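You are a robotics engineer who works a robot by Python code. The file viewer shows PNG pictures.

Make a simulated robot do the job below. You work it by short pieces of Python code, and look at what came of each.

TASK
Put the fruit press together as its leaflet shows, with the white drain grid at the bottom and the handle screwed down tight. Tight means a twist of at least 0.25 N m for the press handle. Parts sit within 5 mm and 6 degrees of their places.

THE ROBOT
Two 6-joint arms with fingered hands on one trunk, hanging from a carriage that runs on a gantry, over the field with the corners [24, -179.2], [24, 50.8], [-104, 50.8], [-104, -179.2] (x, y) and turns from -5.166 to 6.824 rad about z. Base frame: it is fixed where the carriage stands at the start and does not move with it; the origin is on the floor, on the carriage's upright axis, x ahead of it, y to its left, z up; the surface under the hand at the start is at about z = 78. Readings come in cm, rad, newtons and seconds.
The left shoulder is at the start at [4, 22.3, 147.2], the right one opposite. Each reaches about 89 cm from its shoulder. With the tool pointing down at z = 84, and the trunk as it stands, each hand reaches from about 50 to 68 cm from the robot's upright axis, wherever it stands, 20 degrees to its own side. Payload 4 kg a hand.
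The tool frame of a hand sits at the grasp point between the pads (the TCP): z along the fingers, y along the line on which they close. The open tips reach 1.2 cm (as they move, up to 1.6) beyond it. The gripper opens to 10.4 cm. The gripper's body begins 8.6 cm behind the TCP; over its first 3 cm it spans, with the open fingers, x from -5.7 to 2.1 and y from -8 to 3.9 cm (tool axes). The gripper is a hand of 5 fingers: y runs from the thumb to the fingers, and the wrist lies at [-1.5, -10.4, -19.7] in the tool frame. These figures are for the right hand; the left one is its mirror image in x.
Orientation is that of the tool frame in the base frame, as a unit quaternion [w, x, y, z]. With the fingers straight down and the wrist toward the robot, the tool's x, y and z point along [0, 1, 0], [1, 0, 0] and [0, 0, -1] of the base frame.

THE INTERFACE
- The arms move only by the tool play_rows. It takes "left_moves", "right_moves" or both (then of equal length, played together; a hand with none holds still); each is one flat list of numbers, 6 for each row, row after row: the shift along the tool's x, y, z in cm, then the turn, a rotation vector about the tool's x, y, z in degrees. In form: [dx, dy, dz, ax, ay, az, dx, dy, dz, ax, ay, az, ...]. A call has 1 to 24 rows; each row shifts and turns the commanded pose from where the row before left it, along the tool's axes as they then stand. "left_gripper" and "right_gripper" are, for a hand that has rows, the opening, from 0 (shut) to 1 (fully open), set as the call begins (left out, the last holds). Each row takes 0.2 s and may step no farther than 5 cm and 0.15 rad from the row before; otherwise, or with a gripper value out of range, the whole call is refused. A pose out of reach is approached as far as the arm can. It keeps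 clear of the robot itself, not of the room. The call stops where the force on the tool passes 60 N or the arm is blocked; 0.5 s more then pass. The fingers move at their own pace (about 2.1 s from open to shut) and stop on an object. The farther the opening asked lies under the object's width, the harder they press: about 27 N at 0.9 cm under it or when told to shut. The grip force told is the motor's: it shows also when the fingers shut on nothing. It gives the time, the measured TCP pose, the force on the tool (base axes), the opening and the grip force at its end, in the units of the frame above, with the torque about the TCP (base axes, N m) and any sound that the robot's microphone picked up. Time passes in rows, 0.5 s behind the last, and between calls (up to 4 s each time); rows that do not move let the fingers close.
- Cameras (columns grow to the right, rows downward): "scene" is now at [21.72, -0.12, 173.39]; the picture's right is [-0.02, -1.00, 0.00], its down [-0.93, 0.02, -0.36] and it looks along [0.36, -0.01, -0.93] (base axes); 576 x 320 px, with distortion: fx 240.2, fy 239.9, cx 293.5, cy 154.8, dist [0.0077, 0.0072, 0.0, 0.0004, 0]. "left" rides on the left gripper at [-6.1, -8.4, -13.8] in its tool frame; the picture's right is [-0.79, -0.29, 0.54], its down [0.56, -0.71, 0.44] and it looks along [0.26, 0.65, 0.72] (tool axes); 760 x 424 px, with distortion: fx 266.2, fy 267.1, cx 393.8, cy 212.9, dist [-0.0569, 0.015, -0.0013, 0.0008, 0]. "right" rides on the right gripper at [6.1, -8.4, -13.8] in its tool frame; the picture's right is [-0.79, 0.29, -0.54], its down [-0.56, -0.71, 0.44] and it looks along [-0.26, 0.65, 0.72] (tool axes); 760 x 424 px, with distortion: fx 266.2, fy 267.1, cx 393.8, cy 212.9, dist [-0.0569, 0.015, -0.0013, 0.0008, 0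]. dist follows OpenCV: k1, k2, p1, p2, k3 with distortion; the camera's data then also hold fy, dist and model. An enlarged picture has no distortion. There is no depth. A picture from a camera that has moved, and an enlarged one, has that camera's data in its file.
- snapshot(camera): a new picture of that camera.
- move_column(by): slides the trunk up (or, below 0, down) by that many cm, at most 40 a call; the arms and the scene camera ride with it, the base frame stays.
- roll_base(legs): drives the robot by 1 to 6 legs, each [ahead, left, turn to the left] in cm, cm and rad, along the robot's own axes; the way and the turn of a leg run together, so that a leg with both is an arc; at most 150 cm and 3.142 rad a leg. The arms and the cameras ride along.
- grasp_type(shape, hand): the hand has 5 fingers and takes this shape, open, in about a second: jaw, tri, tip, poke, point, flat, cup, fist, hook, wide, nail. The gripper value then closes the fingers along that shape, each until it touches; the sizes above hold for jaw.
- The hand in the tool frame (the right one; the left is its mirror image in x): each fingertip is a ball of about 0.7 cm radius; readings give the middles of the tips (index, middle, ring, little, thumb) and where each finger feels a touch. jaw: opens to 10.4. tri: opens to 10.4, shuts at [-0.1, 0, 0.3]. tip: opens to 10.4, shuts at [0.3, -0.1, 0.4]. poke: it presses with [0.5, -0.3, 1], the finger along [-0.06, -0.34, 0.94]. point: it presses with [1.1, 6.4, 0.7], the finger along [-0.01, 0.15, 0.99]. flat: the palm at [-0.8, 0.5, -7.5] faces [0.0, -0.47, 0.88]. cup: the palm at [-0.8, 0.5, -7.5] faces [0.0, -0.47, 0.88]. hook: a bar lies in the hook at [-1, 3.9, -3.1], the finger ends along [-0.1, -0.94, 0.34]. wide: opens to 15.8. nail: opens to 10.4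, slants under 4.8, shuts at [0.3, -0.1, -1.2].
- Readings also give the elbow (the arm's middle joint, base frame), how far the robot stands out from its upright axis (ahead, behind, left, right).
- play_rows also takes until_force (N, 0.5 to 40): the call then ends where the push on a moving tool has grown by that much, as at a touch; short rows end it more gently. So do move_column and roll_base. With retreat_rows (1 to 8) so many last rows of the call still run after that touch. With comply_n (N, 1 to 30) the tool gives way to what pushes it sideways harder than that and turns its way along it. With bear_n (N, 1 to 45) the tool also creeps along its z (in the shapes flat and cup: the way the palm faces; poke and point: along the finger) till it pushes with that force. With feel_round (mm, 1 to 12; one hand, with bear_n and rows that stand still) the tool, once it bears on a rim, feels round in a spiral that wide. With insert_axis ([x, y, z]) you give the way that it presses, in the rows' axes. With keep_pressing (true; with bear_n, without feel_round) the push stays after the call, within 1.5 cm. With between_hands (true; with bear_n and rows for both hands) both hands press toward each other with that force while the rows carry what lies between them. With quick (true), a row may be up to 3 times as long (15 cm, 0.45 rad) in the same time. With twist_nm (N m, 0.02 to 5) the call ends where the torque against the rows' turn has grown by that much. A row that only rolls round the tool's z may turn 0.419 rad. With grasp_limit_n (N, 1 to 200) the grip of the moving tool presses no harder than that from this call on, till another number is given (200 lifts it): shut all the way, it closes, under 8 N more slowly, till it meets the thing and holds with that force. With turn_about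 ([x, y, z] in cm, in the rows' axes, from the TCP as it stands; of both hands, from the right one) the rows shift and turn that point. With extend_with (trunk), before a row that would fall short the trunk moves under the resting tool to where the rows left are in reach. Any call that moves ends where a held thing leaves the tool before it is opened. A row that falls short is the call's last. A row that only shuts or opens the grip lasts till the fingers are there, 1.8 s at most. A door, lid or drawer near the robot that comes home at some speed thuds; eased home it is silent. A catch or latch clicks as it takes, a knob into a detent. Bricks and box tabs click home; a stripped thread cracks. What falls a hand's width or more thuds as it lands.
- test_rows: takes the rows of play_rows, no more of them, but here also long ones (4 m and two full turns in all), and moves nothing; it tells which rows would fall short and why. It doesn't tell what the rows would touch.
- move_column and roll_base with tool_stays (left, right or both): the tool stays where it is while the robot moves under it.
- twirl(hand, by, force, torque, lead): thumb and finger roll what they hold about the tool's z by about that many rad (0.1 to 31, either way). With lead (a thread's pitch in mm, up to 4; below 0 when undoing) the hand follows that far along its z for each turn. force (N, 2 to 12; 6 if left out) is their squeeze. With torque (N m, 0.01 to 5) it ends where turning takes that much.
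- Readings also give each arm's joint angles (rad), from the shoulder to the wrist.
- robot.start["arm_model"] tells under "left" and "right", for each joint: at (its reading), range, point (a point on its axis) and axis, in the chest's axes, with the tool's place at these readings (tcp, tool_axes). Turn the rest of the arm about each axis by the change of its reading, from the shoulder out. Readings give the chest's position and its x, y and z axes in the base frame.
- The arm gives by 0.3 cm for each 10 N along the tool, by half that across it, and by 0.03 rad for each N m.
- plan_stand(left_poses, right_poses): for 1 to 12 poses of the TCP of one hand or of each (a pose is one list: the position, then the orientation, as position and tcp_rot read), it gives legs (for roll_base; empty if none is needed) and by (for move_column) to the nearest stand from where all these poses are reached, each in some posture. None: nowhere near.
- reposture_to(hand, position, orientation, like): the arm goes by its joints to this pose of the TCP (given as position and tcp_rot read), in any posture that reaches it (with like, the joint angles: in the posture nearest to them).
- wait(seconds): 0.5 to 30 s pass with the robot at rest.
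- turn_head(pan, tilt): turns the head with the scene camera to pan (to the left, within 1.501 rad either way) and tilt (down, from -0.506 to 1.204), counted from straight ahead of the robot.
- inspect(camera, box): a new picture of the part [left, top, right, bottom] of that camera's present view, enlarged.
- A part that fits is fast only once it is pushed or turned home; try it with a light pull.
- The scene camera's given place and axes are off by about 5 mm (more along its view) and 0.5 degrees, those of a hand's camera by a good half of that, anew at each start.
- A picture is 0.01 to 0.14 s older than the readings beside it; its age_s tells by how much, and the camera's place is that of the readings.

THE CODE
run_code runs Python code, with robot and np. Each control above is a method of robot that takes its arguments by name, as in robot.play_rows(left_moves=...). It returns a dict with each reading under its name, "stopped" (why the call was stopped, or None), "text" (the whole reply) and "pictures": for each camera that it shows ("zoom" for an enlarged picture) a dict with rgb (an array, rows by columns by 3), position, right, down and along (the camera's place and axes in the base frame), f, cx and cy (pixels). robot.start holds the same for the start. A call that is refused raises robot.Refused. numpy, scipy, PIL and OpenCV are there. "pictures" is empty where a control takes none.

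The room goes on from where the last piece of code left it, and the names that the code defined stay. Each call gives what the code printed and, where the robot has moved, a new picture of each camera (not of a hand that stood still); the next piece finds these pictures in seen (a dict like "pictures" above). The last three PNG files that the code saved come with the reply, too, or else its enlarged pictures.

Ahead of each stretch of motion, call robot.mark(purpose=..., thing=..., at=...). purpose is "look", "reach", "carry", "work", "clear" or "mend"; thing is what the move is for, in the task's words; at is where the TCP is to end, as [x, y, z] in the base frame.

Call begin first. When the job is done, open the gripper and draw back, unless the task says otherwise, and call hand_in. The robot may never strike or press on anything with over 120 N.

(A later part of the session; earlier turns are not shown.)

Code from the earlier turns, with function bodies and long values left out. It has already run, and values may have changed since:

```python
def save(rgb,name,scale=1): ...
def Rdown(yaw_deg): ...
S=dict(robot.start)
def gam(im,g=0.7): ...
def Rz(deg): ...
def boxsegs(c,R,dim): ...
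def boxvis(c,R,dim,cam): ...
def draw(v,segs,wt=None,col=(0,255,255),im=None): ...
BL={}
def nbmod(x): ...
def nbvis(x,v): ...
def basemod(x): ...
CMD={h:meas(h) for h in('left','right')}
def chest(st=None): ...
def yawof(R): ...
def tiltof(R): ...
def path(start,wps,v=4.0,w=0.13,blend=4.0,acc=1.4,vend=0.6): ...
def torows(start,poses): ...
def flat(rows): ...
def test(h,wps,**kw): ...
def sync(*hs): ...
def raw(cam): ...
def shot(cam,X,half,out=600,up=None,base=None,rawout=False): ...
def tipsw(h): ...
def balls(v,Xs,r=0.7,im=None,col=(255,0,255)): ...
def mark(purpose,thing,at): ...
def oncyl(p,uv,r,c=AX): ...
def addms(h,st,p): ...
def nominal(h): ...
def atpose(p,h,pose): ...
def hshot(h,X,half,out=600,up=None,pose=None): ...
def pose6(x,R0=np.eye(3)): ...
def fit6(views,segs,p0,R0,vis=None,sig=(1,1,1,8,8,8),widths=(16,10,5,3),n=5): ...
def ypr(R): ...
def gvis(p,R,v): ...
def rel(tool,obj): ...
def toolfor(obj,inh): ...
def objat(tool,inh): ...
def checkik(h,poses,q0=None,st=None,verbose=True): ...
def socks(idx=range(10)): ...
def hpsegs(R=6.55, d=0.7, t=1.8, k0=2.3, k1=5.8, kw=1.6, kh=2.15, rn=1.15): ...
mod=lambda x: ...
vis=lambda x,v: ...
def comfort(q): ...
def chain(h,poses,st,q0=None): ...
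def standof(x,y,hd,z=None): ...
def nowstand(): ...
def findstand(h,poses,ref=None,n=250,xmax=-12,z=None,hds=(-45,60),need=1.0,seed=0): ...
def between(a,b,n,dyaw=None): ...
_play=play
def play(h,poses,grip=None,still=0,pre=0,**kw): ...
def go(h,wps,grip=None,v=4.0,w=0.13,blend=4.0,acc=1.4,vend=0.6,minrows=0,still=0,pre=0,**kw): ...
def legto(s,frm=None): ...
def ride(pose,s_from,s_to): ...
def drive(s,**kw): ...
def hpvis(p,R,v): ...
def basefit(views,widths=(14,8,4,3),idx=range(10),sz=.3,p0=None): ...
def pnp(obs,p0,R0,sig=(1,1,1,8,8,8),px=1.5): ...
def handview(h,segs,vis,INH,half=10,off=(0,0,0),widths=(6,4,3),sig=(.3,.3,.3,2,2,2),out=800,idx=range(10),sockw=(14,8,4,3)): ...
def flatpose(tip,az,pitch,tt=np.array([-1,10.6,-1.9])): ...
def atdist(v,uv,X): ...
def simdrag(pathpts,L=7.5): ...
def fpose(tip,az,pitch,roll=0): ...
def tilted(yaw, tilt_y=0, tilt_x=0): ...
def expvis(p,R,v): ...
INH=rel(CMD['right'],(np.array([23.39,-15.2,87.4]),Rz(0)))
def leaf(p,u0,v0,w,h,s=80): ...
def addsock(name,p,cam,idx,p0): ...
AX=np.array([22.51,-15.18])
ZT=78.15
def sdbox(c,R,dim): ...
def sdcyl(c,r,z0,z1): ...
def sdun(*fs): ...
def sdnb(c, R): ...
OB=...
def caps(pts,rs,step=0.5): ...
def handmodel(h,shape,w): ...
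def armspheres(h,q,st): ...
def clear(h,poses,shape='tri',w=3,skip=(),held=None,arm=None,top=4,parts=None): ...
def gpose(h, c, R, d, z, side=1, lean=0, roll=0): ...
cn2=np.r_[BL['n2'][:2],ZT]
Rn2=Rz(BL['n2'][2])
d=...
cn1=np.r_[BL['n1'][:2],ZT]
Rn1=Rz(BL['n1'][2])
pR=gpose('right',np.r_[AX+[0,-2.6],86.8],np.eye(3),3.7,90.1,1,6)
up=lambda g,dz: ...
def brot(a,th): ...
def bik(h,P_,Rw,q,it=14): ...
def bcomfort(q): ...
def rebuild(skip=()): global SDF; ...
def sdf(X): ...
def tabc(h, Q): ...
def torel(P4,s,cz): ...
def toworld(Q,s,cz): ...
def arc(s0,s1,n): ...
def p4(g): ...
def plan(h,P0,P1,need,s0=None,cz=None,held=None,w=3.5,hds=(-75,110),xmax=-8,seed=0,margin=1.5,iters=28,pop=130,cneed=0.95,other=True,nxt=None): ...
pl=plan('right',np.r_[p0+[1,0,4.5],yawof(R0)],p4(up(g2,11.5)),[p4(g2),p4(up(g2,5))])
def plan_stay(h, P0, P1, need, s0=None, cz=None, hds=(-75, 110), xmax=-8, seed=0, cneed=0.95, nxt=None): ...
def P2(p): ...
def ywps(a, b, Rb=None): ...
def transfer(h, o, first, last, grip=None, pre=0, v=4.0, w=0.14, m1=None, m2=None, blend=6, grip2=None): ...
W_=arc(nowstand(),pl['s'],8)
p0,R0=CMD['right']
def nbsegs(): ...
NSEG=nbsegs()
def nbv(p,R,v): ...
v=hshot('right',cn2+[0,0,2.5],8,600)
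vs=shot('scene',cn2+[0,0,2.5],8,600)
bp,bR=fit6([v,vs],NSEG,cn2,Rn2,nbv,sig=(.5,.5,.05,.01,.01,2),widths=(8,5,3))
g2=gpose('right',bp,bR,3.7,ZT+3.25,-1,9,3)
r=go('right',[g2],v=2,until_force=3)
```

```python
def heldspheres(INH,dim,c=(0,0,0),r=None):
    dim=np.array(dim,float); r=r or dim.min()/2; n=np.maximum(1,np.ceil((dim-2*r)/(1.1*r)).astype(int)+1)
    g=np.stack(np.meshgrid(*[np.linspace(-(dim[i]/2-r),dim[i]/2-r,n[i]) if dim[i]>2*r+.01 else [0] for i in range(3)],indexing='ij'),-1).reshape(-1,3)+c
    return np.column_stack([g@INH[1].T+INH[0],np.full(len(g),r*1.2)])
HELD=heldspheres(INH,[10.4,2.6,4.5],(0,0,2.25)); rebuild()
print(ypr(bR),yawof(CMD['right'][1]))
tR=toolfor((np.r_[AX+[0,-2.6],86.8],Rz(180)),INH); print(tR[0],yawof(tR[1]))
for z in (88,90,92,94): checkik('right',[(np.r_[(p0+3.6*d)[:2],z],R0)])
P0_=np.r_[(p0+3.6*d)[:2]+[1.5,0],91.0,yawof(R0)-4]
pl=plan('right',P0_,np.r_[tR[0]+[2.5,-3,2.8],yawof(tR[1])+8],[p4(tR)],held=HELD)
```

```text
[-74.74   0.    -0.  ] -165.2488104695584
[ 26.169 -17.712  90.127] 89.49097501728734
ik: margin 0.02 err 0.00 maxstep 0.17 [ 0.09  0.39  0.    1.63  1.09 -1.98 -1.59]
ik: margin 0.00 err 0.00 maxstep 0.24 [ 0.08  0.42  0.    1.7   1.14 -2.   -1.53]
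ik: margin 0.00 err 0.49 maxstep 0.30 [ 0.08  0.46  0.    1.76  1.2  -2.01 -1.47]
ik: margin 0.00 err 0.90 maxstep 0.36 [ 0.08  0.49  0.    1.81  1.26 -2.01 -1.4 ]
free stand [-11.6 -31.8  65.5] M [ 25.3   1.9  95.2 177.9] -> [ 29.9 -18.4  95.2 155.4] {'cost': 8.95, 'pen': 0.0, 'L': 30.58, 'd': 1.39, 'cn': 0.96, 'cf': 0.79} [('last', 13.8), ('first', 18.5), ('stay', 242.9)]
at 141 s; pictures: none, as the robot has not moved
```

```python
def verify(h,o,first,last,held=None,w=3,shape='tri',skip=(),skipend=0):
    s0=nowstand(); q=np.array(S[h+'_joint angles'])
    if o['mode']=='stay': segs=[(first+ywps(o['P0'],o['M'])+ywps(o['M'],o['P1'],last[0][1])+last[1:],s0)]
    else: segs=[(first+(ywps(o['P0'],o['M']) if np.linalg.norm(o['M']-o['P0'])>1 else []),s0)]
    cur=CMD[h]; ok=True
    ps=path(cur,segs[0][0],v=2,w=.07,blend=6) if segs[0][0] else [cur]
    print('A',end=' '); mg,e,q2=checkik(h,ps,q); print('  ',clear(h,ps,shape,w,skip,held,(chest(),q),top=3)); ok&=e<0.2
    if o['mode']!='stay':
        cur=ps[-1]; sa=arc(s0,o['s'],10); rp=[ride(cur,s0,s) for s in sa] if o['mode']!='stays' else [cur]*10
        print('ride',min([clear(h,[g],shape,w,skip,held,(standof(*s),q2),top=1)[0] for g,s in zip(rp,sa)],key=lambda kv:kv[1][0]))
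        a=p4(rp[-1]); a[3]+=round((o['M1'][3]-a[3])/360)*360; b=o['P1'].copy(); b[:3]=last[0][0]
        ps=path(rp[-1],ywps(a,b,last[0][1])+last[1:],v=2,w=.07,blend=6); st=standof(*o['s'])
        print('B',end=' '); mg,e,q3=checkik(h,ps,q2,st); print('  ',clear(h,ps,shape,w,skip,held,(st,q2),top=3)); ok&=e<0.2
    return ok
first=[(p0+3.4*d+[0,0,.3],R0),(p0+3.7*d+[0,0,3.5],R0),P2(pl['P0'])]
last=[(pl['P1'][:3],Rz(8)@tR[1]),(tR[0]+[0,-0.8,2.0],tR[1])]
verify('right',pl,first,last,HELD,w=2.2,skip=['table'])
```

```text
A ik: margin 0.09 err 0.00 maxstep 0.14 [-0.35  0.91  0.    2.15  1.43 -1.34 -1.18]
   [('pan', (0.53, 'HELD', 0)), ('rack', (1.82, 'thumb', 0)), ('stH', (1.85, 'index', 0))]
ride ('plates', (1.53, 'HELD', 0))
B ik: margin 0.22 err 0.00 maxstep 0.14 [-0.71  0.64  0.    2.29  0.66 -0.79 -0.05]
   [('rod', (0.84, 'HELD', 17)), ('plates', (1.35, 'HELD', 17)), ('pan', (2.49, 'HELD', 17))]
at 141 s; pictures: none, as the robot has not moved
```

```python
r=transfer('right',pl,first,last,v=3,m1=('carry','notched bar',tR[0]),blend=3)
v,(op,oR)=handview('right',NSEG,nbv,INH,half=10,off=(0,-1.5,1.5),widths=(14,9,5,3),sig=(.5,.5,.5,5,5,5),out=800)
print(op,ypr(oR),rel(CMD['right'],(op,oR))[0],INH[0])
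sp,sR=basefit([v],idx=[3,4,5,6,7,8]); print('base',sp,ypr(sR))
vs=shot('scene',np.r_[AX,89],10,800)
save(np.hstack([gam(draw(x,np.vstack([(NSEG@oR.T+op)[nbv(op,oR,x)>0],socks()@sR.T+sp]))) for x in(v,vs)]),'a.png')
```

```text
[r t=143.6] p=[25.22  1.97 95.15] err=[-0.04  0.07 -0.02] rot=[0.24 0.08 0.19] yaw=178.1 F=[-0.5, 0.6, -1.6] T=[0.03, -0.01, -0.02] w=1.79 gf=27.0 right_touch: [[0.7, 1.21, 0.35], [-1.0, 1.22, 0.3], -, -, [-0.15, -1.44, 0.27]]
stand [-11.49 -31.83  66.09] wanted [-11.56 -31.8   65.46] None {'left': array([-19.47,  25.66, 115.64]), 'right': array([ 29.85, -17.89,  95.11])} ['right_touch: [[0.73, 1.2, 0.41], [-1.06, 1.2, 0.27], -, -, [0.1, -1.4, 0.34]]']
[r t=147.7] p=[ 26.29 -18.87  91.96] err=[ 0.12 -0.36 -0.17] rot=[0.2  0.03 0.14] yaw=89.6 F=[0.1, 0.5, -0.3] T=[0.0, 0.0, 0.01] w=1.75 gf=26.8 right_touch: [[0.76, 1.19, 0.41], [-1.04, 1.2, 0.34], -, -, [-0.07, -1.45, 0.31]]
[ 22.63  -18.655  88.362] [-179.05   -1.63   -0.36] [ 2.967 -0.19   4.203] [ 3.083 -0.274  3.857]
base [ 22.551 -15.019  -0.042] [ 0.03 -0.    0.  ]
at 148 s; pictures: scene, right, left, a.png
```

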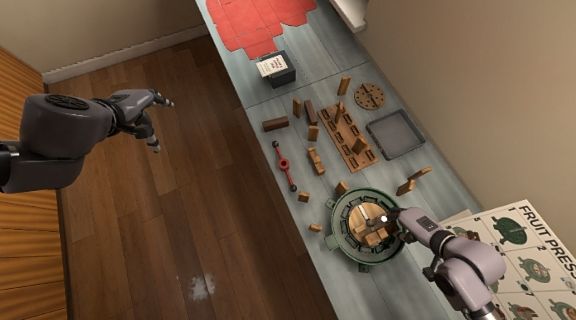

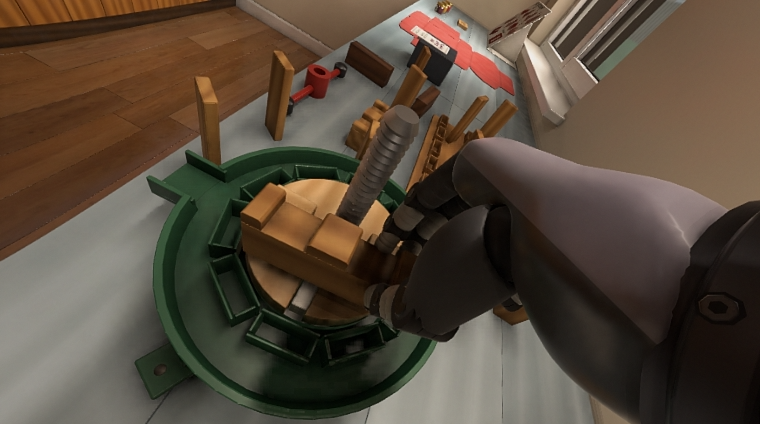

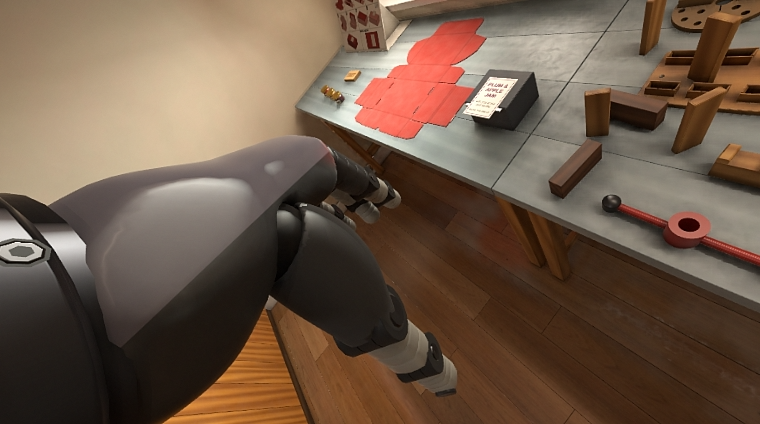

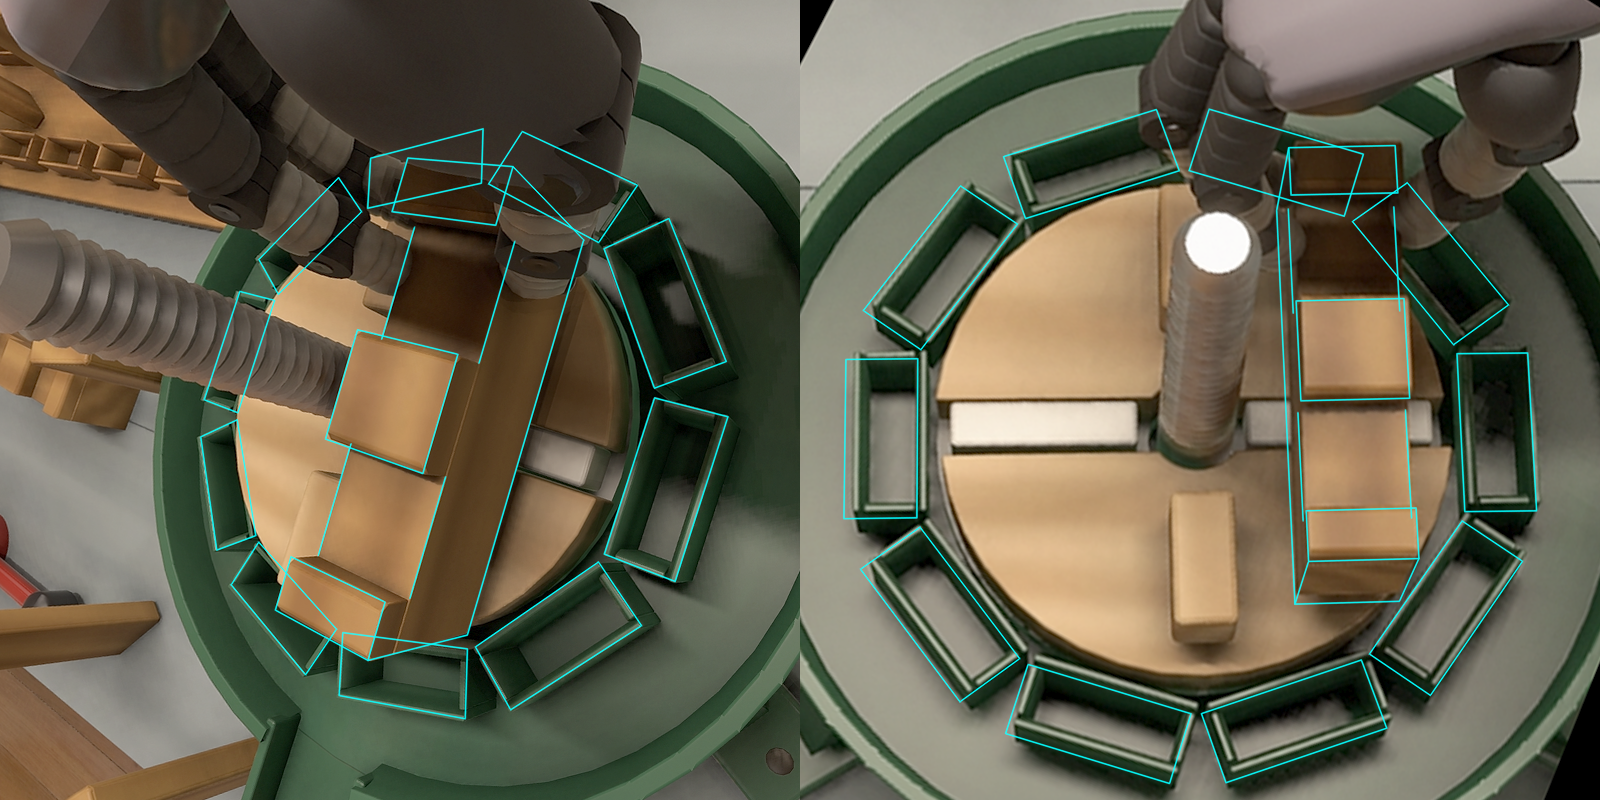

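```python
INH=rel(CMD['right'],(op,oR)); c=sp[:2]+[0,-2.65]
t1=toolfor((np.r_[c,87.7],Rz(180)),INH); t2=toolfor((np.r_[c,86.2],Rz(180)),INH)
r=go('right',[t1,t2],v=0.6,blend=0.4,vend=0.3,until_force=3)
v,(op,oR)=handview('right',NSEG,nbv,INH,half=10,off=(0,-1.5,1.5),widths=(8,5,3),sig=(.3,.3,.3,3,3,3),out=800)
sp,sR=basefit([v],idx=[3,4,5,6,7,8]); print('bar',op,ypr(oR),'base',sp,ypr(sR),'rel',op[:2]-sp[:2])
save(gam(draw(v,np.vstack([(NSEG@oR.T+op)[nbv(op,oR,v)>0],socks([3,4,5,6,7,8])@sR.T+sp]))),'a.png')
```

```text
[r t=149.5] p=[ 26.28 -17.66  90.38] err=[0.03 0.08 0.6 ] rot=[-0.08 -0.21  0.19] yaw=88.7 F=[0.0, -0.3, 1.0] T=[-0.02, 0.0, -0.03] w=1.8 gf=26.9 STOP: stopped in row 5 (right hand): the force on the tool changed by as much as was asked; the commanded pose now lies on the row's line, as far along as the tool got right_touch: [[0.73, 1.16, 0.42], [-0.97, 1.09, 0.3], -, -, [-0.04, -1.43, 0.34]] stopped in row 5 (right hand): the force on the tool changed by as much as was asked; the commanded pose now lies on the row's line, as far along as the tool got
bar [ 22.516 -17.571  86.93 ] [178.91   0.68  -0.04] base [ 22.416 -15.006   0.102] [ 0.07 -0.    0.  ] rel [ 0.099 -2.565]
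at 149 s; pictures: scene, right, a.png
```

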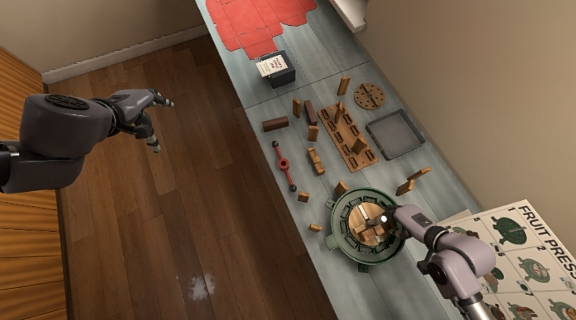

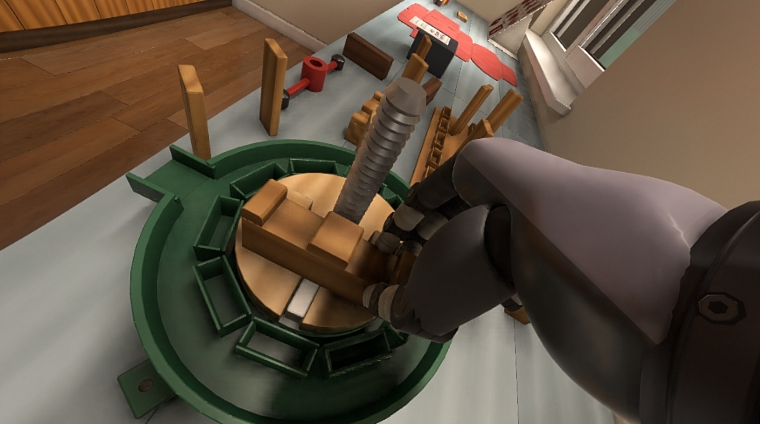

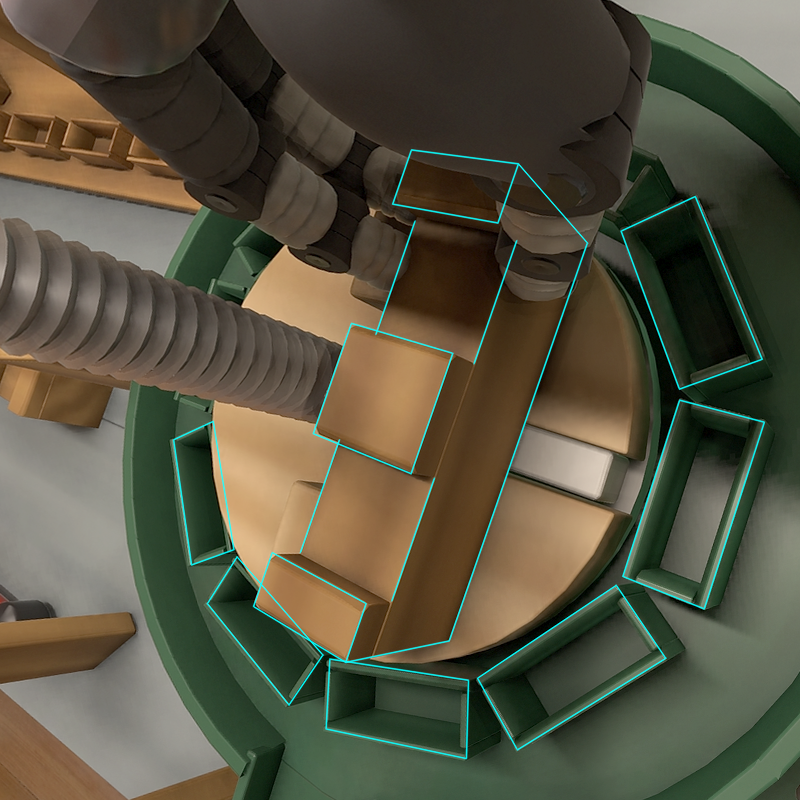

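```python
OB['barR']=sdnb(np.r_[AX+[.05,-2.57],86.8],np.eye(3)); rebuild()
g1=gpose('right',cn1,Rn1,2.7,ZT+3.3,1,8); p0,R0=CMD['right']
sP=nowstand()
pl=plan('right',np.r_[p0+[1.2,0,3.5],yawof(R0)],p4(up(g1,10)),[p4(g1),p4(up(g1,5))],nxt=sP,cneed=1.0)
first=[(p0+[.2,0,2.2],R0),P2(pl['P0'])]; last=[up(g1,10)]
verify('right',pl,first,last,w=3.4)
```

```text
last stand [-27.1 -17.6  68.8] M [34.7 -6.6 91.4 -5.9] -> [17.9  9.8 91.4 -3.2] {'cost': 9.96, 'pen': 0.0, 'L': 36.91, 'd': 1.59, 'cn': 1.0, 'cf': 0.77} [('free', 10.7), ('first', 13.5), ('stay', 200.1)]
A ik: margin 0.16 err 0.00 maxstep 0.09 [-0.01 -0.15  0.    1.72 -0.76 -1.49  1.21]
   [('barR', (0.21, 'thumb', 0)), ('rod', (1.52, 'index', 0)), ('plates', (1.57, 'middle', 0))]
ride ('stH', (2.95, 'thumb', 0))
B ik: margin 0.25 err 0.00 maxstep 0.05 [-0.08 -0.14  0.    1.8  -0.71 -1.38  1.29]
   [('stH', (6.17, 'folded', 2)), ('n1', (7.68, 'middle', 2)), ('stI', (9.65, 'thumb', 2))]
at 149 s; pictures: none, as the robot has not moved
```

```python
_p=_play
def _play(h,poses,grip=None,still=0,**kw):
    import io,contextlib
    b=io.StringIO()
    with contextlib.redirect_stdout(b): r=_p(h,poses,grip,still,**kw)
    s=b.getvalue().strip(); s=s.split(' stopped in row')[0]+(' STOP '+s.split(' stopped in row')[1].split('; the commanded')[0] if ' stopped in row' in s else '')
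    t=r.get(h+'_touch'); print(s.split(' '+h+'_touch')[0], '' if t is None else 'touch '+str(t)); return r
r=transfer('right',pl,first,last,grip=0.34,pre=3,m1=('clear','notched bar',pl['M'][:3]),m2=('reach','second notched bar',g1[0]),grip2=0.37,blend=4)
v=hshot('right',cn1+[0,0,2.5],8,500); vs=shot('scene',cn1+[0,0,2.5],8,500)
bp,bR=fit6([v],NSEG,cn1,Rn1,nbv,sig=(.5,.5,.05,.01,.01,2),widths=(8,5,3)); print(cn1,bp,ypr(bR))
vs2=shot('scene',np.r_[AX,89],9,500)
sp,sR=basefit([vs2],sz=.05,widths=(8,4,3)); b1,B1=fit6([vs2],NSEG,np.r_[sp[:2]+[.05,-2.57],86.8],np.eye(3),nbv,sig=(.5,.5,.05,.01,.01,2),widths=(8,5,3)); print('bar R rel',b1[:2]-sp[:2],ypr(B1))
save(np.hstack([gam(draw(v,NSEG@bR.T+bp,nbv(bp,bR,v))),gam(draw(vs2,NSEG@B1.T+b1,nbv(b1,B1,vs2)))]),'a.png')
```

```text
[r t=154.8] p=[34.64 -6.58 91.28] err=[-0.04  0.06 -0.17] rot=[ 0.09  0.24 -0.09] yaw=-6.0 F=[-0.2, 0.1, 0.3] T=[0.01, 0.04, 0.01] w=3.65 gf=0.0 
stand [-27.11 -17.64  68.81] wanted [-27.06 -17.63  68.82] None {'left': array([-37.77,  39.48, 115.65]), 'right': array([17.8 ,  9.84, 91.34])} []
[r t=158.2] p=[17.93  9.77 91.4 ] err=[ 0.08 -0.01 -0.05] rot=[ 0.04  0.14 -0.08] yaw=-3.2 F=[-0.2, -0.5, 0.1] T=[0.02, -0.01, 0.0] w=3.82 gf=0.0 
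[18.001 12.48  78.15 ] [18.171 12.464 78.094] [-93.01   0.     0.  ]
bar R rel [ 0.084 -2.541] [-1.86 -0.   -0.  ]
at 158 s; pictures: scene, right, left, a.png
```

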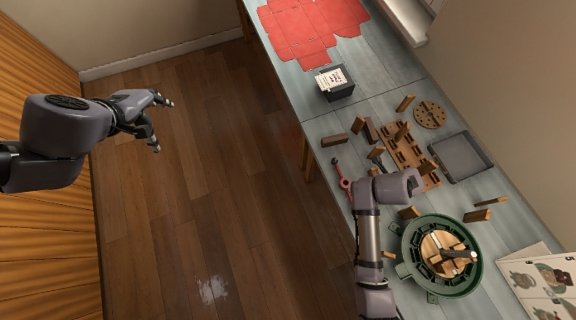

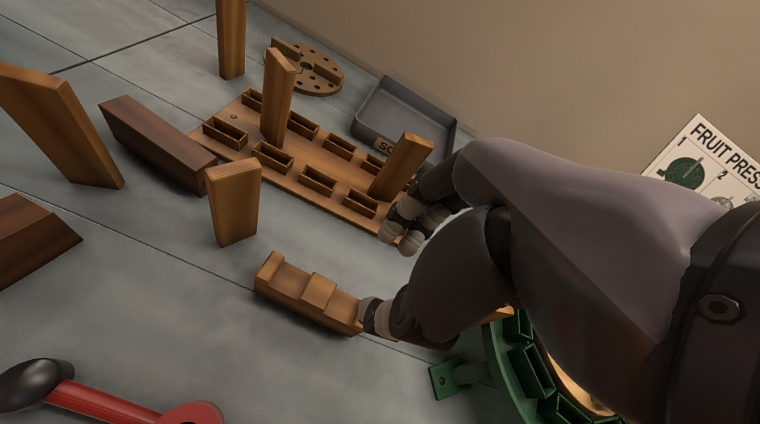

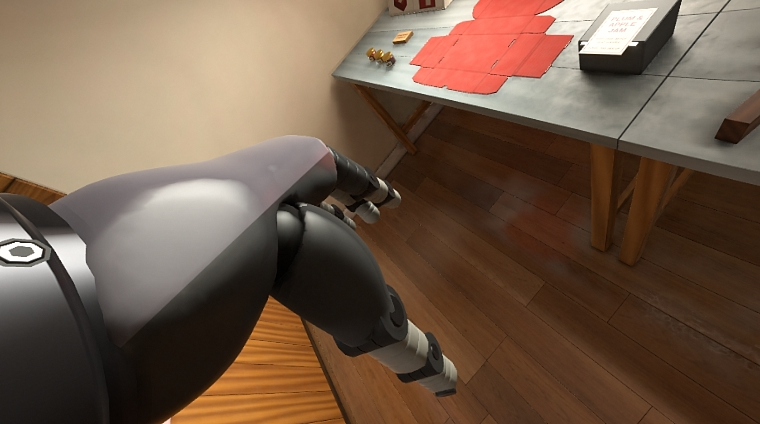

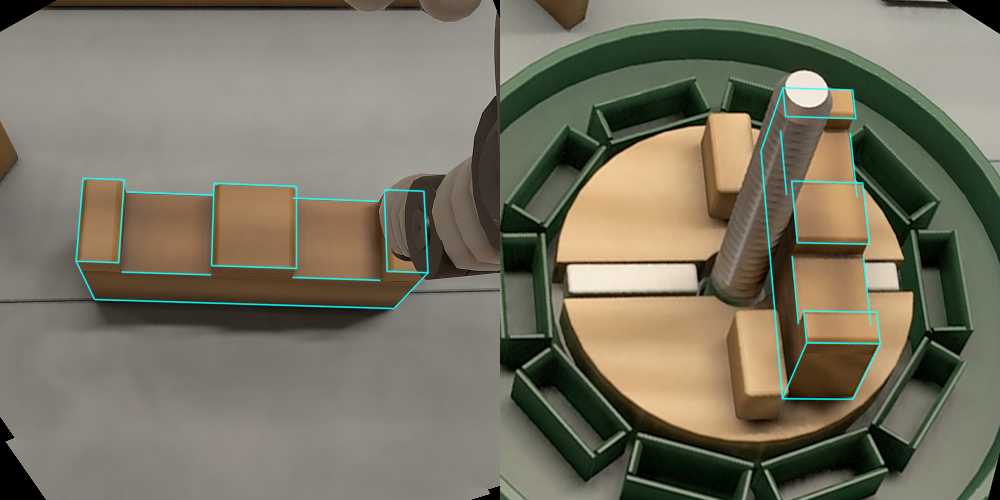

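```python
g1=gpose('right',bp*[1,1,0]+[-.05,0,ZT],bR,2.7,ZT+3.25,1,8)
r=go('right',[g1],v=2.2)
r=play('right',[],grip=0.0,still=1)
INH=rel(CMD['right'],(np.r_[bp[:2],ZT],bR)); p0,R0=CMD['right']; del OB['n1']; rebuild()
HELD=heldspheres(INH,[10.4,2.6,4.5],(0,0,2.25))
tL=toolfor((np.r_[AX+[0.15,2.65],86.8],Rz(-1)),INH); print(tL[0],yawof(tL[1]))
pl=plan('right',np.r_[p0[:2],92,yawof(R0)],np.r_[tL[0]+[1.0,3,3.8],yawof(tL[1])],[p4(tL)],held=HELD,cneed=1.0)
first=[(p0+[0,0,5],R0),P2(pl['P0'])]; last=[(pl['P1'][:3],tL[1]),(tL[0]+[0,0.8,2.0],tL[1])]
verify('right',pl,first,last,HELD,w=2.2,skip=['table'])
print(clear('right',[tL],w=2.2),clear('right',[tL],w=3.0))
```

```text
[r t=159.7] p=[17.85  9.76 81.37] err=[-0.13 -0.01 -0.03] rot=[ 0.04  0.14 -0.23] yaw=-3.2 F=[0.8, -0.5, -0.1] T=[-0.04, 0.02, -0.01] w=3.82 gf=0.0 
[r t=161.0] p=[17.82  9.75 81.36] err=[-0.09 -0.01 -0.03] rot=[ 0.02  0.07 -0.12] yaw=-3.2 F=[-0.2, 0.2, 1.3] T=[-0.01, 0.04, 0.03] w=2.14 gf=26.9 touch [[0.75, 1.04, 0.41], [-0.95, 1.11, 0.44], None, None, [0.0, -1.47, 0.32]]
[ 25.376 -12.739  90.022] 88.82589660350266
free stand [-22.4 -27.2  69.1] M [22.2  1.2 94.8 84.4] -> [26.9 -8.2 94.8 84.7] {'cost': 8.52, 'pen': 0.0, 'L': 22.42, 'd': 1.33, 'cn': 1.0, 'cf': 0.99} [('first', 8.8), ('last', 11.0), ('stay', 185.8)]
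A ik: margin 0.27 err 0.00 maxstep 0.10 [-0.59  0.92  0.    2.16  0.57 -0.76  0.28]
   [('stH', (1.95, 'HELD', 27)), ('stG', (3.96, 'HELD', 0)), ('stI', (5.78, 'HELD', 26))]
ride ('stH', (1.47, 'HELD', 0))
B ik: margin 0.37 err 0.01 maxstep 0.10 [-0.74  1.07  0.    2.1   0.81 -0.49  0.19]
   [('rod', (0.89, 'HELD', 4)), ('plates', (1.33, 'HELD', 4)), ('barR', (1.74, 'thumb', 4))]
[('plates', (0.06, 'thumb', 0)), ('barR', (0.14, 'thumb', 0)), ('rod', (1.06, 'thumb', 0)), ('pan', (2.76, 'middle', 0))] [('barR', (-0.04, 'thumb', 0)), ('plates', (0.06, 'thumb', 0)), ('rod', (0.99, 'thumb', 0)), ('pan', (2.76, 'middle', 0))]
at 161 s; pictures: scene, right
```

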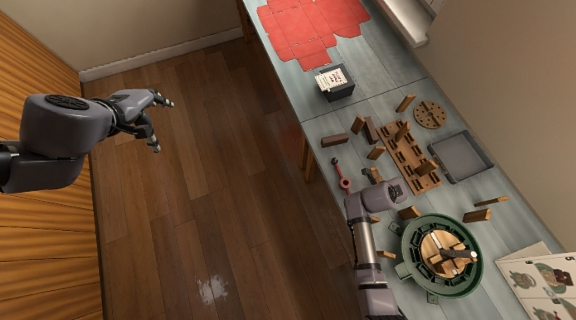

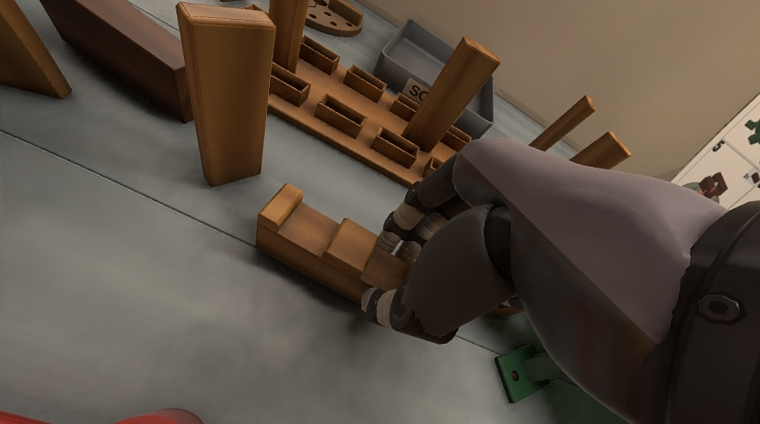

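```python
r=transfer('right',pl,first,last,v=3.5,m1=('carry','second notched bar',tL[0]),blend=4)
v,(op,oR)=handview('right',NSEG,nbv,INH,half=10,off=(0,-2.5,1.5),widths=(14,9,5,3),sig=(.5,.5,.5,5,5,5),out=800)
sp,sR=basefit([v],idx=[3,4,5,6,7,8]); print('held',op,ypr(oR),'base',sp,ypr(sR))
b1,B1=fit6([v],NSEG,np.r_[sp[:2]+[.08,-2.54],86.85],Rz(-1.8),nbv,sig=(.5,.5,.2,.01,.01,2),widths=(10,6,3)); print('bar R',b1,b1[:2]-sp[:2],ypr(B1))
vs=shot('scene',np.r_[AX,89],9,800)
save(np.hstack([gam(draw(x,np.vstack([(NSEG@oR.T+op)[nbv(op,oR,x)>0],(NSEG@B1.T+b1)[nbv(b1,B1,x)>0],socks([3,4,5,6,7,8])@sR.T+sp]))) for x in(v,vs)]),'a.png')
```

```text
[r t=164.7] p=[22.16  1.29 94.83] err=[-0.01  0.13  0.05] rot=[ 0.1  -0.23  0.2 ] yaw=84.6 F=[0.6, -1.1, -1.1] T=[-0.04, 0.01, 0.03] w=1.77 gf=26.9 touch [[0.67, 1.25, 0.38], [-1.0, 1.26, 0.26], None, None, [-0.19, -1.45, 0.27]]
stand [-22.16 -27.13  69.11] wanted [-22.37 -27.23  69.1 ] None {'left': array([-33.07,  29.9 , 115.64]), 'right': array([27.14, -8.04, 94.83])} ['right_touch: [[0.74, 1.22, 0.46], [-0.94, 1.19, 0.32], -, -, [0.02, -1.4, 0.33]]']
[r t=168.3] p=[ 25.11 -11.79  91.9 ] err=[-0.27  0.15 -0.12] rot=[-0.2  -0.11  0.05] yaw=88.9 F=[0.5, 0.6, -1.0] T=[0.0, -0.02, -0.01] w=1.7 gf=26.7 touch [[0.69, 1.24, 0.42], [-1.08, 1.12, 0.39], None, None, [-0.03, -1.56, 0.31]]
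held [ 22.537 -11.809  88.449] [-2.54 -1.3   0.76] base [ 22.502 -15.004  -0.196] [0.91 0.   0.  ]
bar R [ 22.645 -17.669  86.903] [ 0.143 -2.665] [-1.41 -0.   -0.  ]
at 168 s; pictures: scene, right, left, a.png
```

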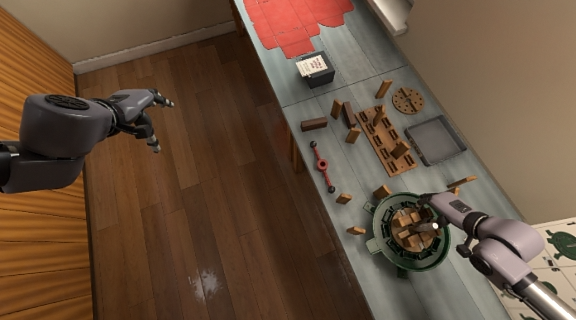

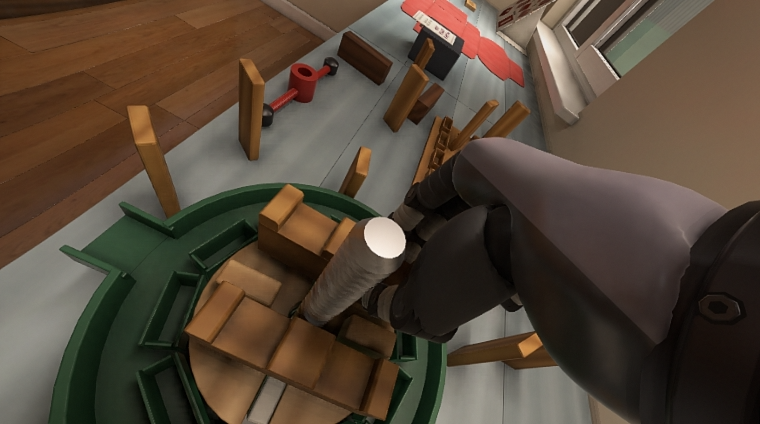

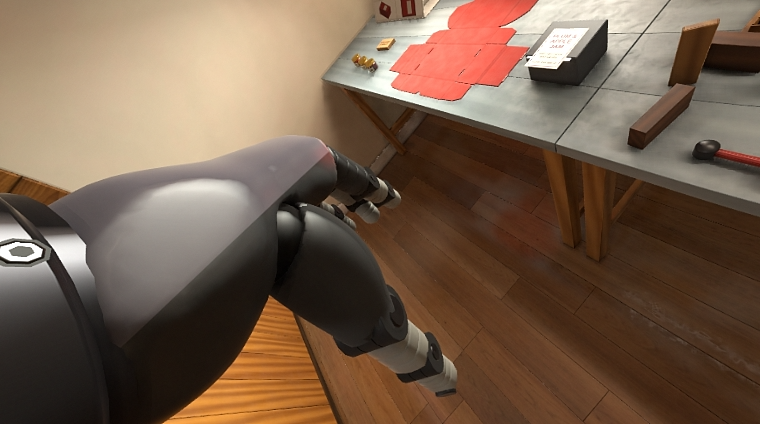

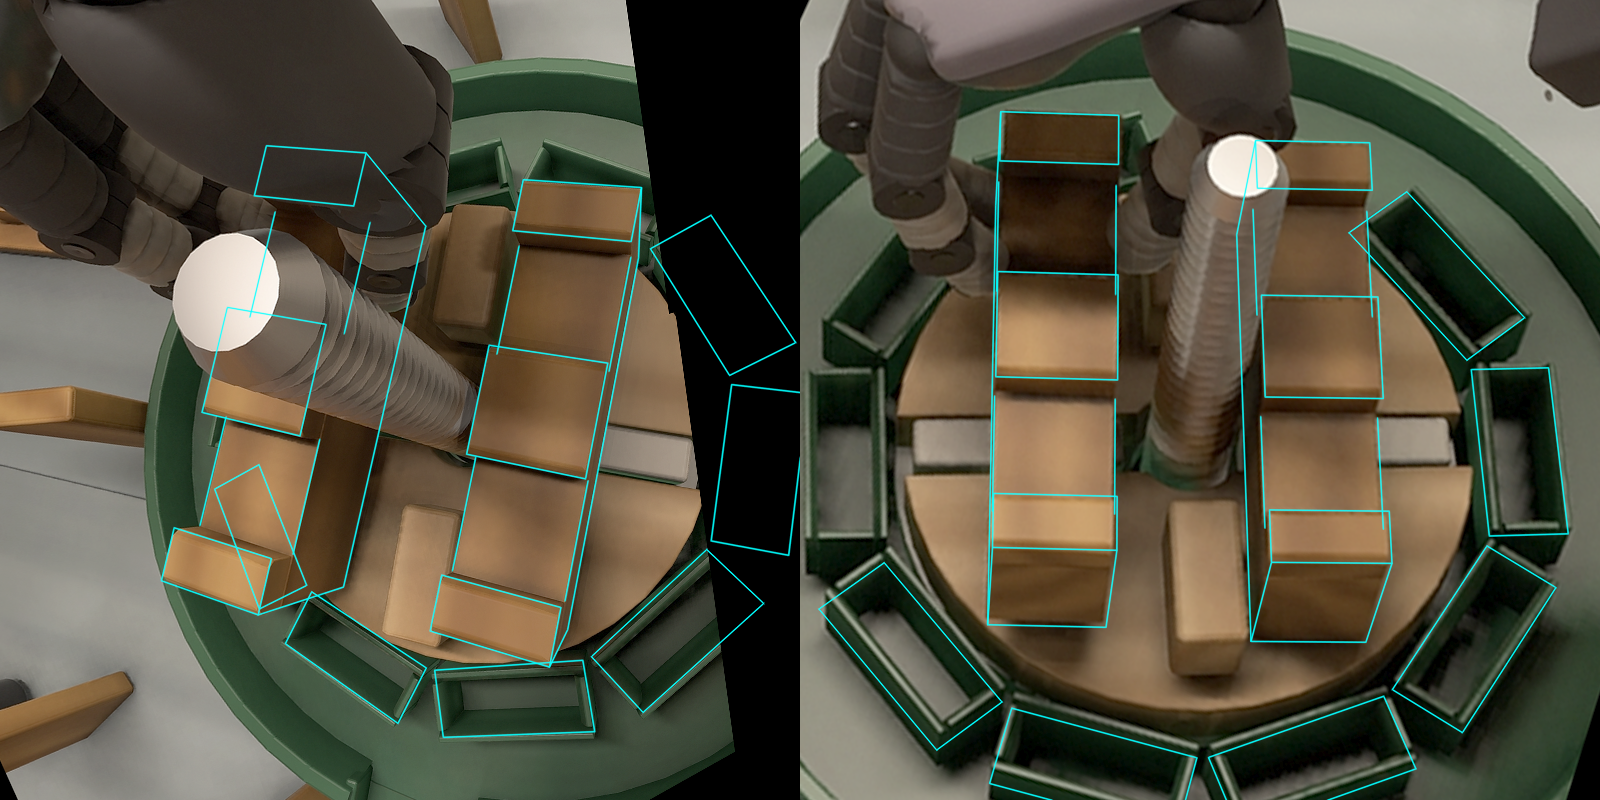

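```python
INH=rel(CMD['right'],(op,oR)); c=b1[:2]+Rz(-1.0)[:2,:2]@[0,5.25]; print(c)
t1=toolfor((np.r_[c,87.8],Rz(-1.1)),INH); t2=toolfor((np.r_[c,86.25],Rz(-1.1)),INH)
r=go('right',[t1,t2],v=0.6,blend=0.4,vend=0.3,until_force=3)
v,(op,oR)=handview('right',NSEG,nbv,INH,half=10,off=(0,-2.5,1.5),widths=(8,5,3),sig=(.3,.3,.3,3,3,3),out=800)
b1,B1=fit6([v],NSEG,b1,B1,nbv,sig=(.5,.5,.2,.01,.01,2),widths=(14,10,6,3)); print('L',op,ypr(oR),'R',b1,ypr(B1),op-b1)
vs=shot('scene',np.r_[AX,89],9,700)
save(gam(draw(vs,np.vstack([(NSEG@oR.T+op)[nbv(op,oR,vs)>0],(NSEG@B1.T+b1)[nbv(b1,B1,vs)>0]]))),'a.png')
```

```text
[ 22.737 -12.42 ]
[r t=170.0] p=[ 25.64 -12.36  90.27] err=[0.12 0.09 0.57] rot=[-0.05  0.01 -0.1 ] yaw=90.2 F=[-0.2, -0.3, 1.4] T=[0.01, 0.02, 0.01] w=1.7 gf=27.2 STOP: STOP  5 (right hand): the force on the tool changed by as much as was asked touch [[0.68, 1.07, 0.51], [-1.03, 1.12, 0.28], None, None, [0.03, -1.56, 0.29]]
L [ 22.735 -12.238  86.75 ] [-1.85  1.4  -1.64] R [ 22.667 -17.59   86.909] [-1.46 -0.   -0.  ] [ 0.068  5.352 -0.159]
at 170 s; pictures: scene, right, a.png
```

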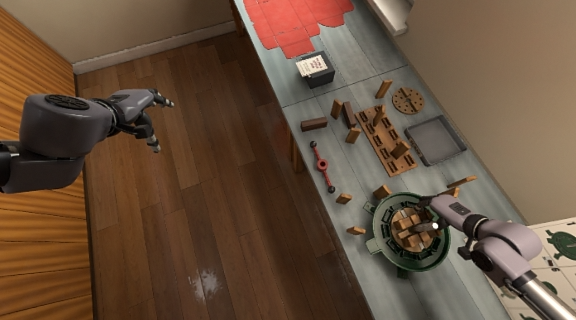

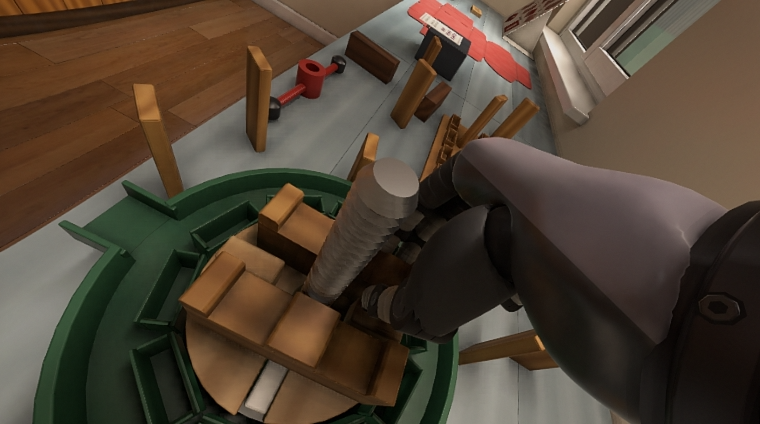

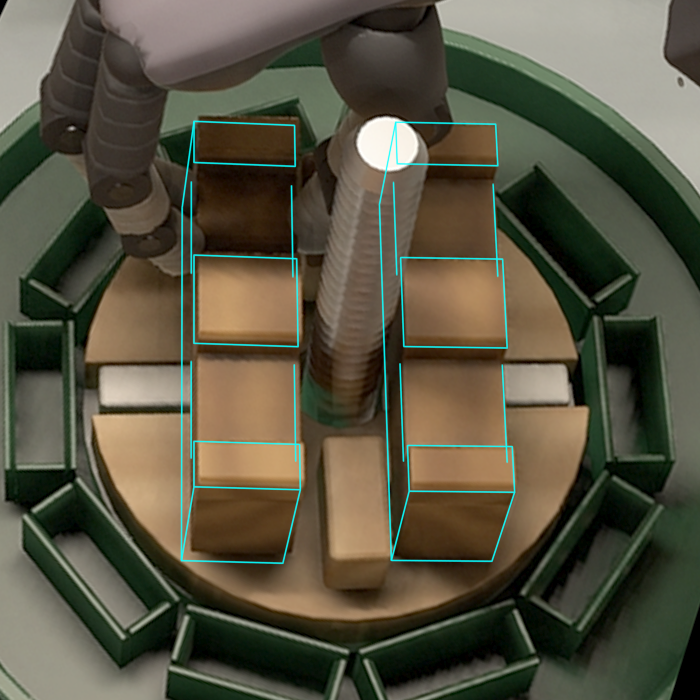

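```python
OB['barL']=sdnb(np.r_[AX+[.17,2.7],86.8],Rz(-1.5)); rebuild()
cdA=np.r_[BL['dA'][:2],ZT]; RdA=Rz(BL['dA'][2]); cdB=np.r_[BL['dB'][:2],ZT]; RdB=Rz(BL['dB'][2])
def gp2(c,R,d,z,yaw0,lean=0,roll=0):
    # grasp across the width, d along the bar's x; yaw nearest to yaw0
    y=(ypr(R)[0]+90-yaw0+90)%180-90+yaw0; return np.r_[c[:2]+d*R[:2,0],z],tilted(y,lean,roll)
gB=gp2(cdB,RdB,-2.8,ZT+4.05,82); gA=gp2(cdA,RdA,3.4,ZT+4.05,11)
print(gB[0],clear('right',[gB],w=4,skip=['dB','table'])); print(gA[0],clear('right',[gA],w=4,skip=['dA','table']))
IB=rel(gB,(cdB,RdB)); IA=rel(gA,(cdA,RdA))
tB=toolfor((np.r_[AX+[2.7,0],90.3],Rz(-91.5)),IB); tA=toolfor((np.r_[AX+[-2.5,0],90.3],Rz(-91.5)),IA)
print(tB[0],yawof(tB[1]),clear('right',[tB],w=3.2)); OB['tmp']=sdbox([*(AX+[2.7,0]),92.55],Rz(-91.5),[10.4,2.6,4.5]); print(tA[0],yawof(tA[1]),clear('right',[tA],w=3.0)); del OB['tmp']
p0,R0=CMD['right']
pl=plan('right',np.r_[p0+[0.8,0.8,4.5],yawof(R0)],p4(up(gB,10)),[p4(gB),p4(up(gB,5))],nxt=nowstand(),cneed=1.0)
first=[(p0+[.1,.1,2.5],R0),P2(pl['P0'])]; last=[up(gB,10)]
verify('right',pl,first,last,w=3.0)
```

```text
[ 7.649 33.891 82.2  ] [('handle', (2.77, 'thumb', 0)), ('stF', (5.52, 'folded', 0)), ('dA', (10.25, 'folded', 0)), ('stG', (10.65, 'palm', 0))]
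[26.011 28.596 82.2  ] [('rack', (0.66, 'middle', 0)), ('stB', (2.28, 'palm', 0)), ('stF', (3.47, 'thumb', 0)), ('stG', (3.47, 'thumb', 0))]
[ 25.283 -12.381  94.35 ] -1.4960547971149445 [('rod', (0.42, 'folded', 0)), ('barL', (1.97, 'index', 0)), ('barR', (3.38, 'middle', 0)), ('plates', (4.48, 'middle', 0))]
[ 19.921 -18.579  94.35 ] -1.499044338798973 [('tmp', (0.28, 'middle', 0)), ('rod', (0.35, 'index', 0)), ('barR', (1.97, 'index', 0)), ('barL', (4.24, 'index', 0))]
first stand [-27.9 -10.1  86.2] M [ 26.4 -11.6  94.8  90.2] -> [ 13.9  19.1  94.8 107.3] {'cost': 8.89, 'pen': 0.0, 'L': 49.51, 'd': 1.5, 'cn': 1.96, 'cf': -0.05} [('free', 8.9), ('last', 8.9), ('stay', 66.2)]
A ik: margin 0.27 err 0.01 maxstep 0.27 [-0.88  1.23  0.    2.15  0.36 -0.42  0.62]
   [('barL', (0.28, 'thumb', 0)), ('barR', (0.79, 'thumb', 0)), ('rod', (1.46, 'thumb', 0))]
ride ('rod', (1.5, 'thumb', 0))
B ik: margin 0.34 err 0.01 maxstep 0.25 [-0.06  0.17  0.    1.9   0.09 -1.19  0.14]
   [('stG', (6.77, 'middle', 0)), ('dB', (8.51, 'index', 8)), ('stF', (8.89, 'folded', 7))]
at 170 s; pictures: none, as the robot has not moved
```

```python
r=transfer('right',pl,first,last,grip=0.275,pre=3,m1=('clear','second notched bar',pl['M'][:3]),m2=('reach','dark block',gB[0]),grip2=0.37,blend=4)
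print(S['right_joint angles'])
DSEG=boxsegs(np.array([0,0,2.25]),np.eye(3),[10.36,2.55,4.45])
def dv(p,R,v): 
    w=boxvis(np.array([0,0,2.25]),np.eye(3),[10.36,2.55,4.45],R.T@(v['position']-p)); return np.where(w==2,1,np.where(w==1,0.4,0))
v=hshot('right',cdB+[0,0,2.5],8,500)
bp,bR=fit6([v],DSEG,cdB,RdB,dv,sig=(.5,.5,.05,.01,.01,2),widths=(8,5,3)); print(cdB,bp,ypr(bR))
vs2=shot('scene',np.r_[AX,89],9,500)
sp,sR=basefit([vs2],sz=.05,widths=(8,4,3)); ims=[]; BAR={}
for k,o in(('R',[.08,-2.55]),('L',[.17,2.7])):
    b1,B1=fit6([vs2],NSEG,np.r_[sp[:2]+o,86.8],Rz(-1.5),nbv,sig=(.5,.5,.05,.01,.01,2),widths=(8,5,3)); print('bar',k,b1[:2]-sp[:2],ypr(B1)); ims.append((NSEG@B1.T+b1)[nbv(b1,B1,vs2)>0]); BAR[k]=(np.r_[b1[:2]-sp[:2]+AX,86.8],B1)
save(np.hstack([gam(draw(v,DSEG@bR.T+bp,dv(bp,bR,v))),gam(draw(vs2,np.vstack(ims)))]),'a.png')
```

```text
[r t=173.1] p=[ 26.14 -11.48  94.72] err=[-0.3   0.08 -0.05] rot=[-0.    0.23  0.04] yaw=90.2 F=[0.0, 0.5, 0.3] T=[0.03, -0.02, 0.02] w=2.96 gf=0.0 
stand [-27.86  -9.78  85.79] wanted [-27.89 -10.1   86.24] None {'left': array([-54.66,  41.72, 115.62]), 'right': array([14.06, 19.08, 94.71])} []
[r t=177.2] p=[ 7.72 33.91 92.19] err=[ 0.07  0.02 -0.01] rot=[0.12 0.11 0.06] yaw=81.9 F=[0.3, 0.2, -1.0] T=[0.01, -0.01, -0.03] w=3.85 gf=0.1 
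[-0.065, 0.169, 0.0, 1.906, 0.094, -1.194, 0.131]
[10.42  33.491 78.15 ] [10.315 33.571 78.125] [-8.05  0.    0.  ]
bar R [ 0.08 -2.55] [-1.5  0.   0. ]
bar L [0.17 2.7 ] [-1.5  0.   0. ]
at 177 s; pictures: scene, right, left, a.png
```

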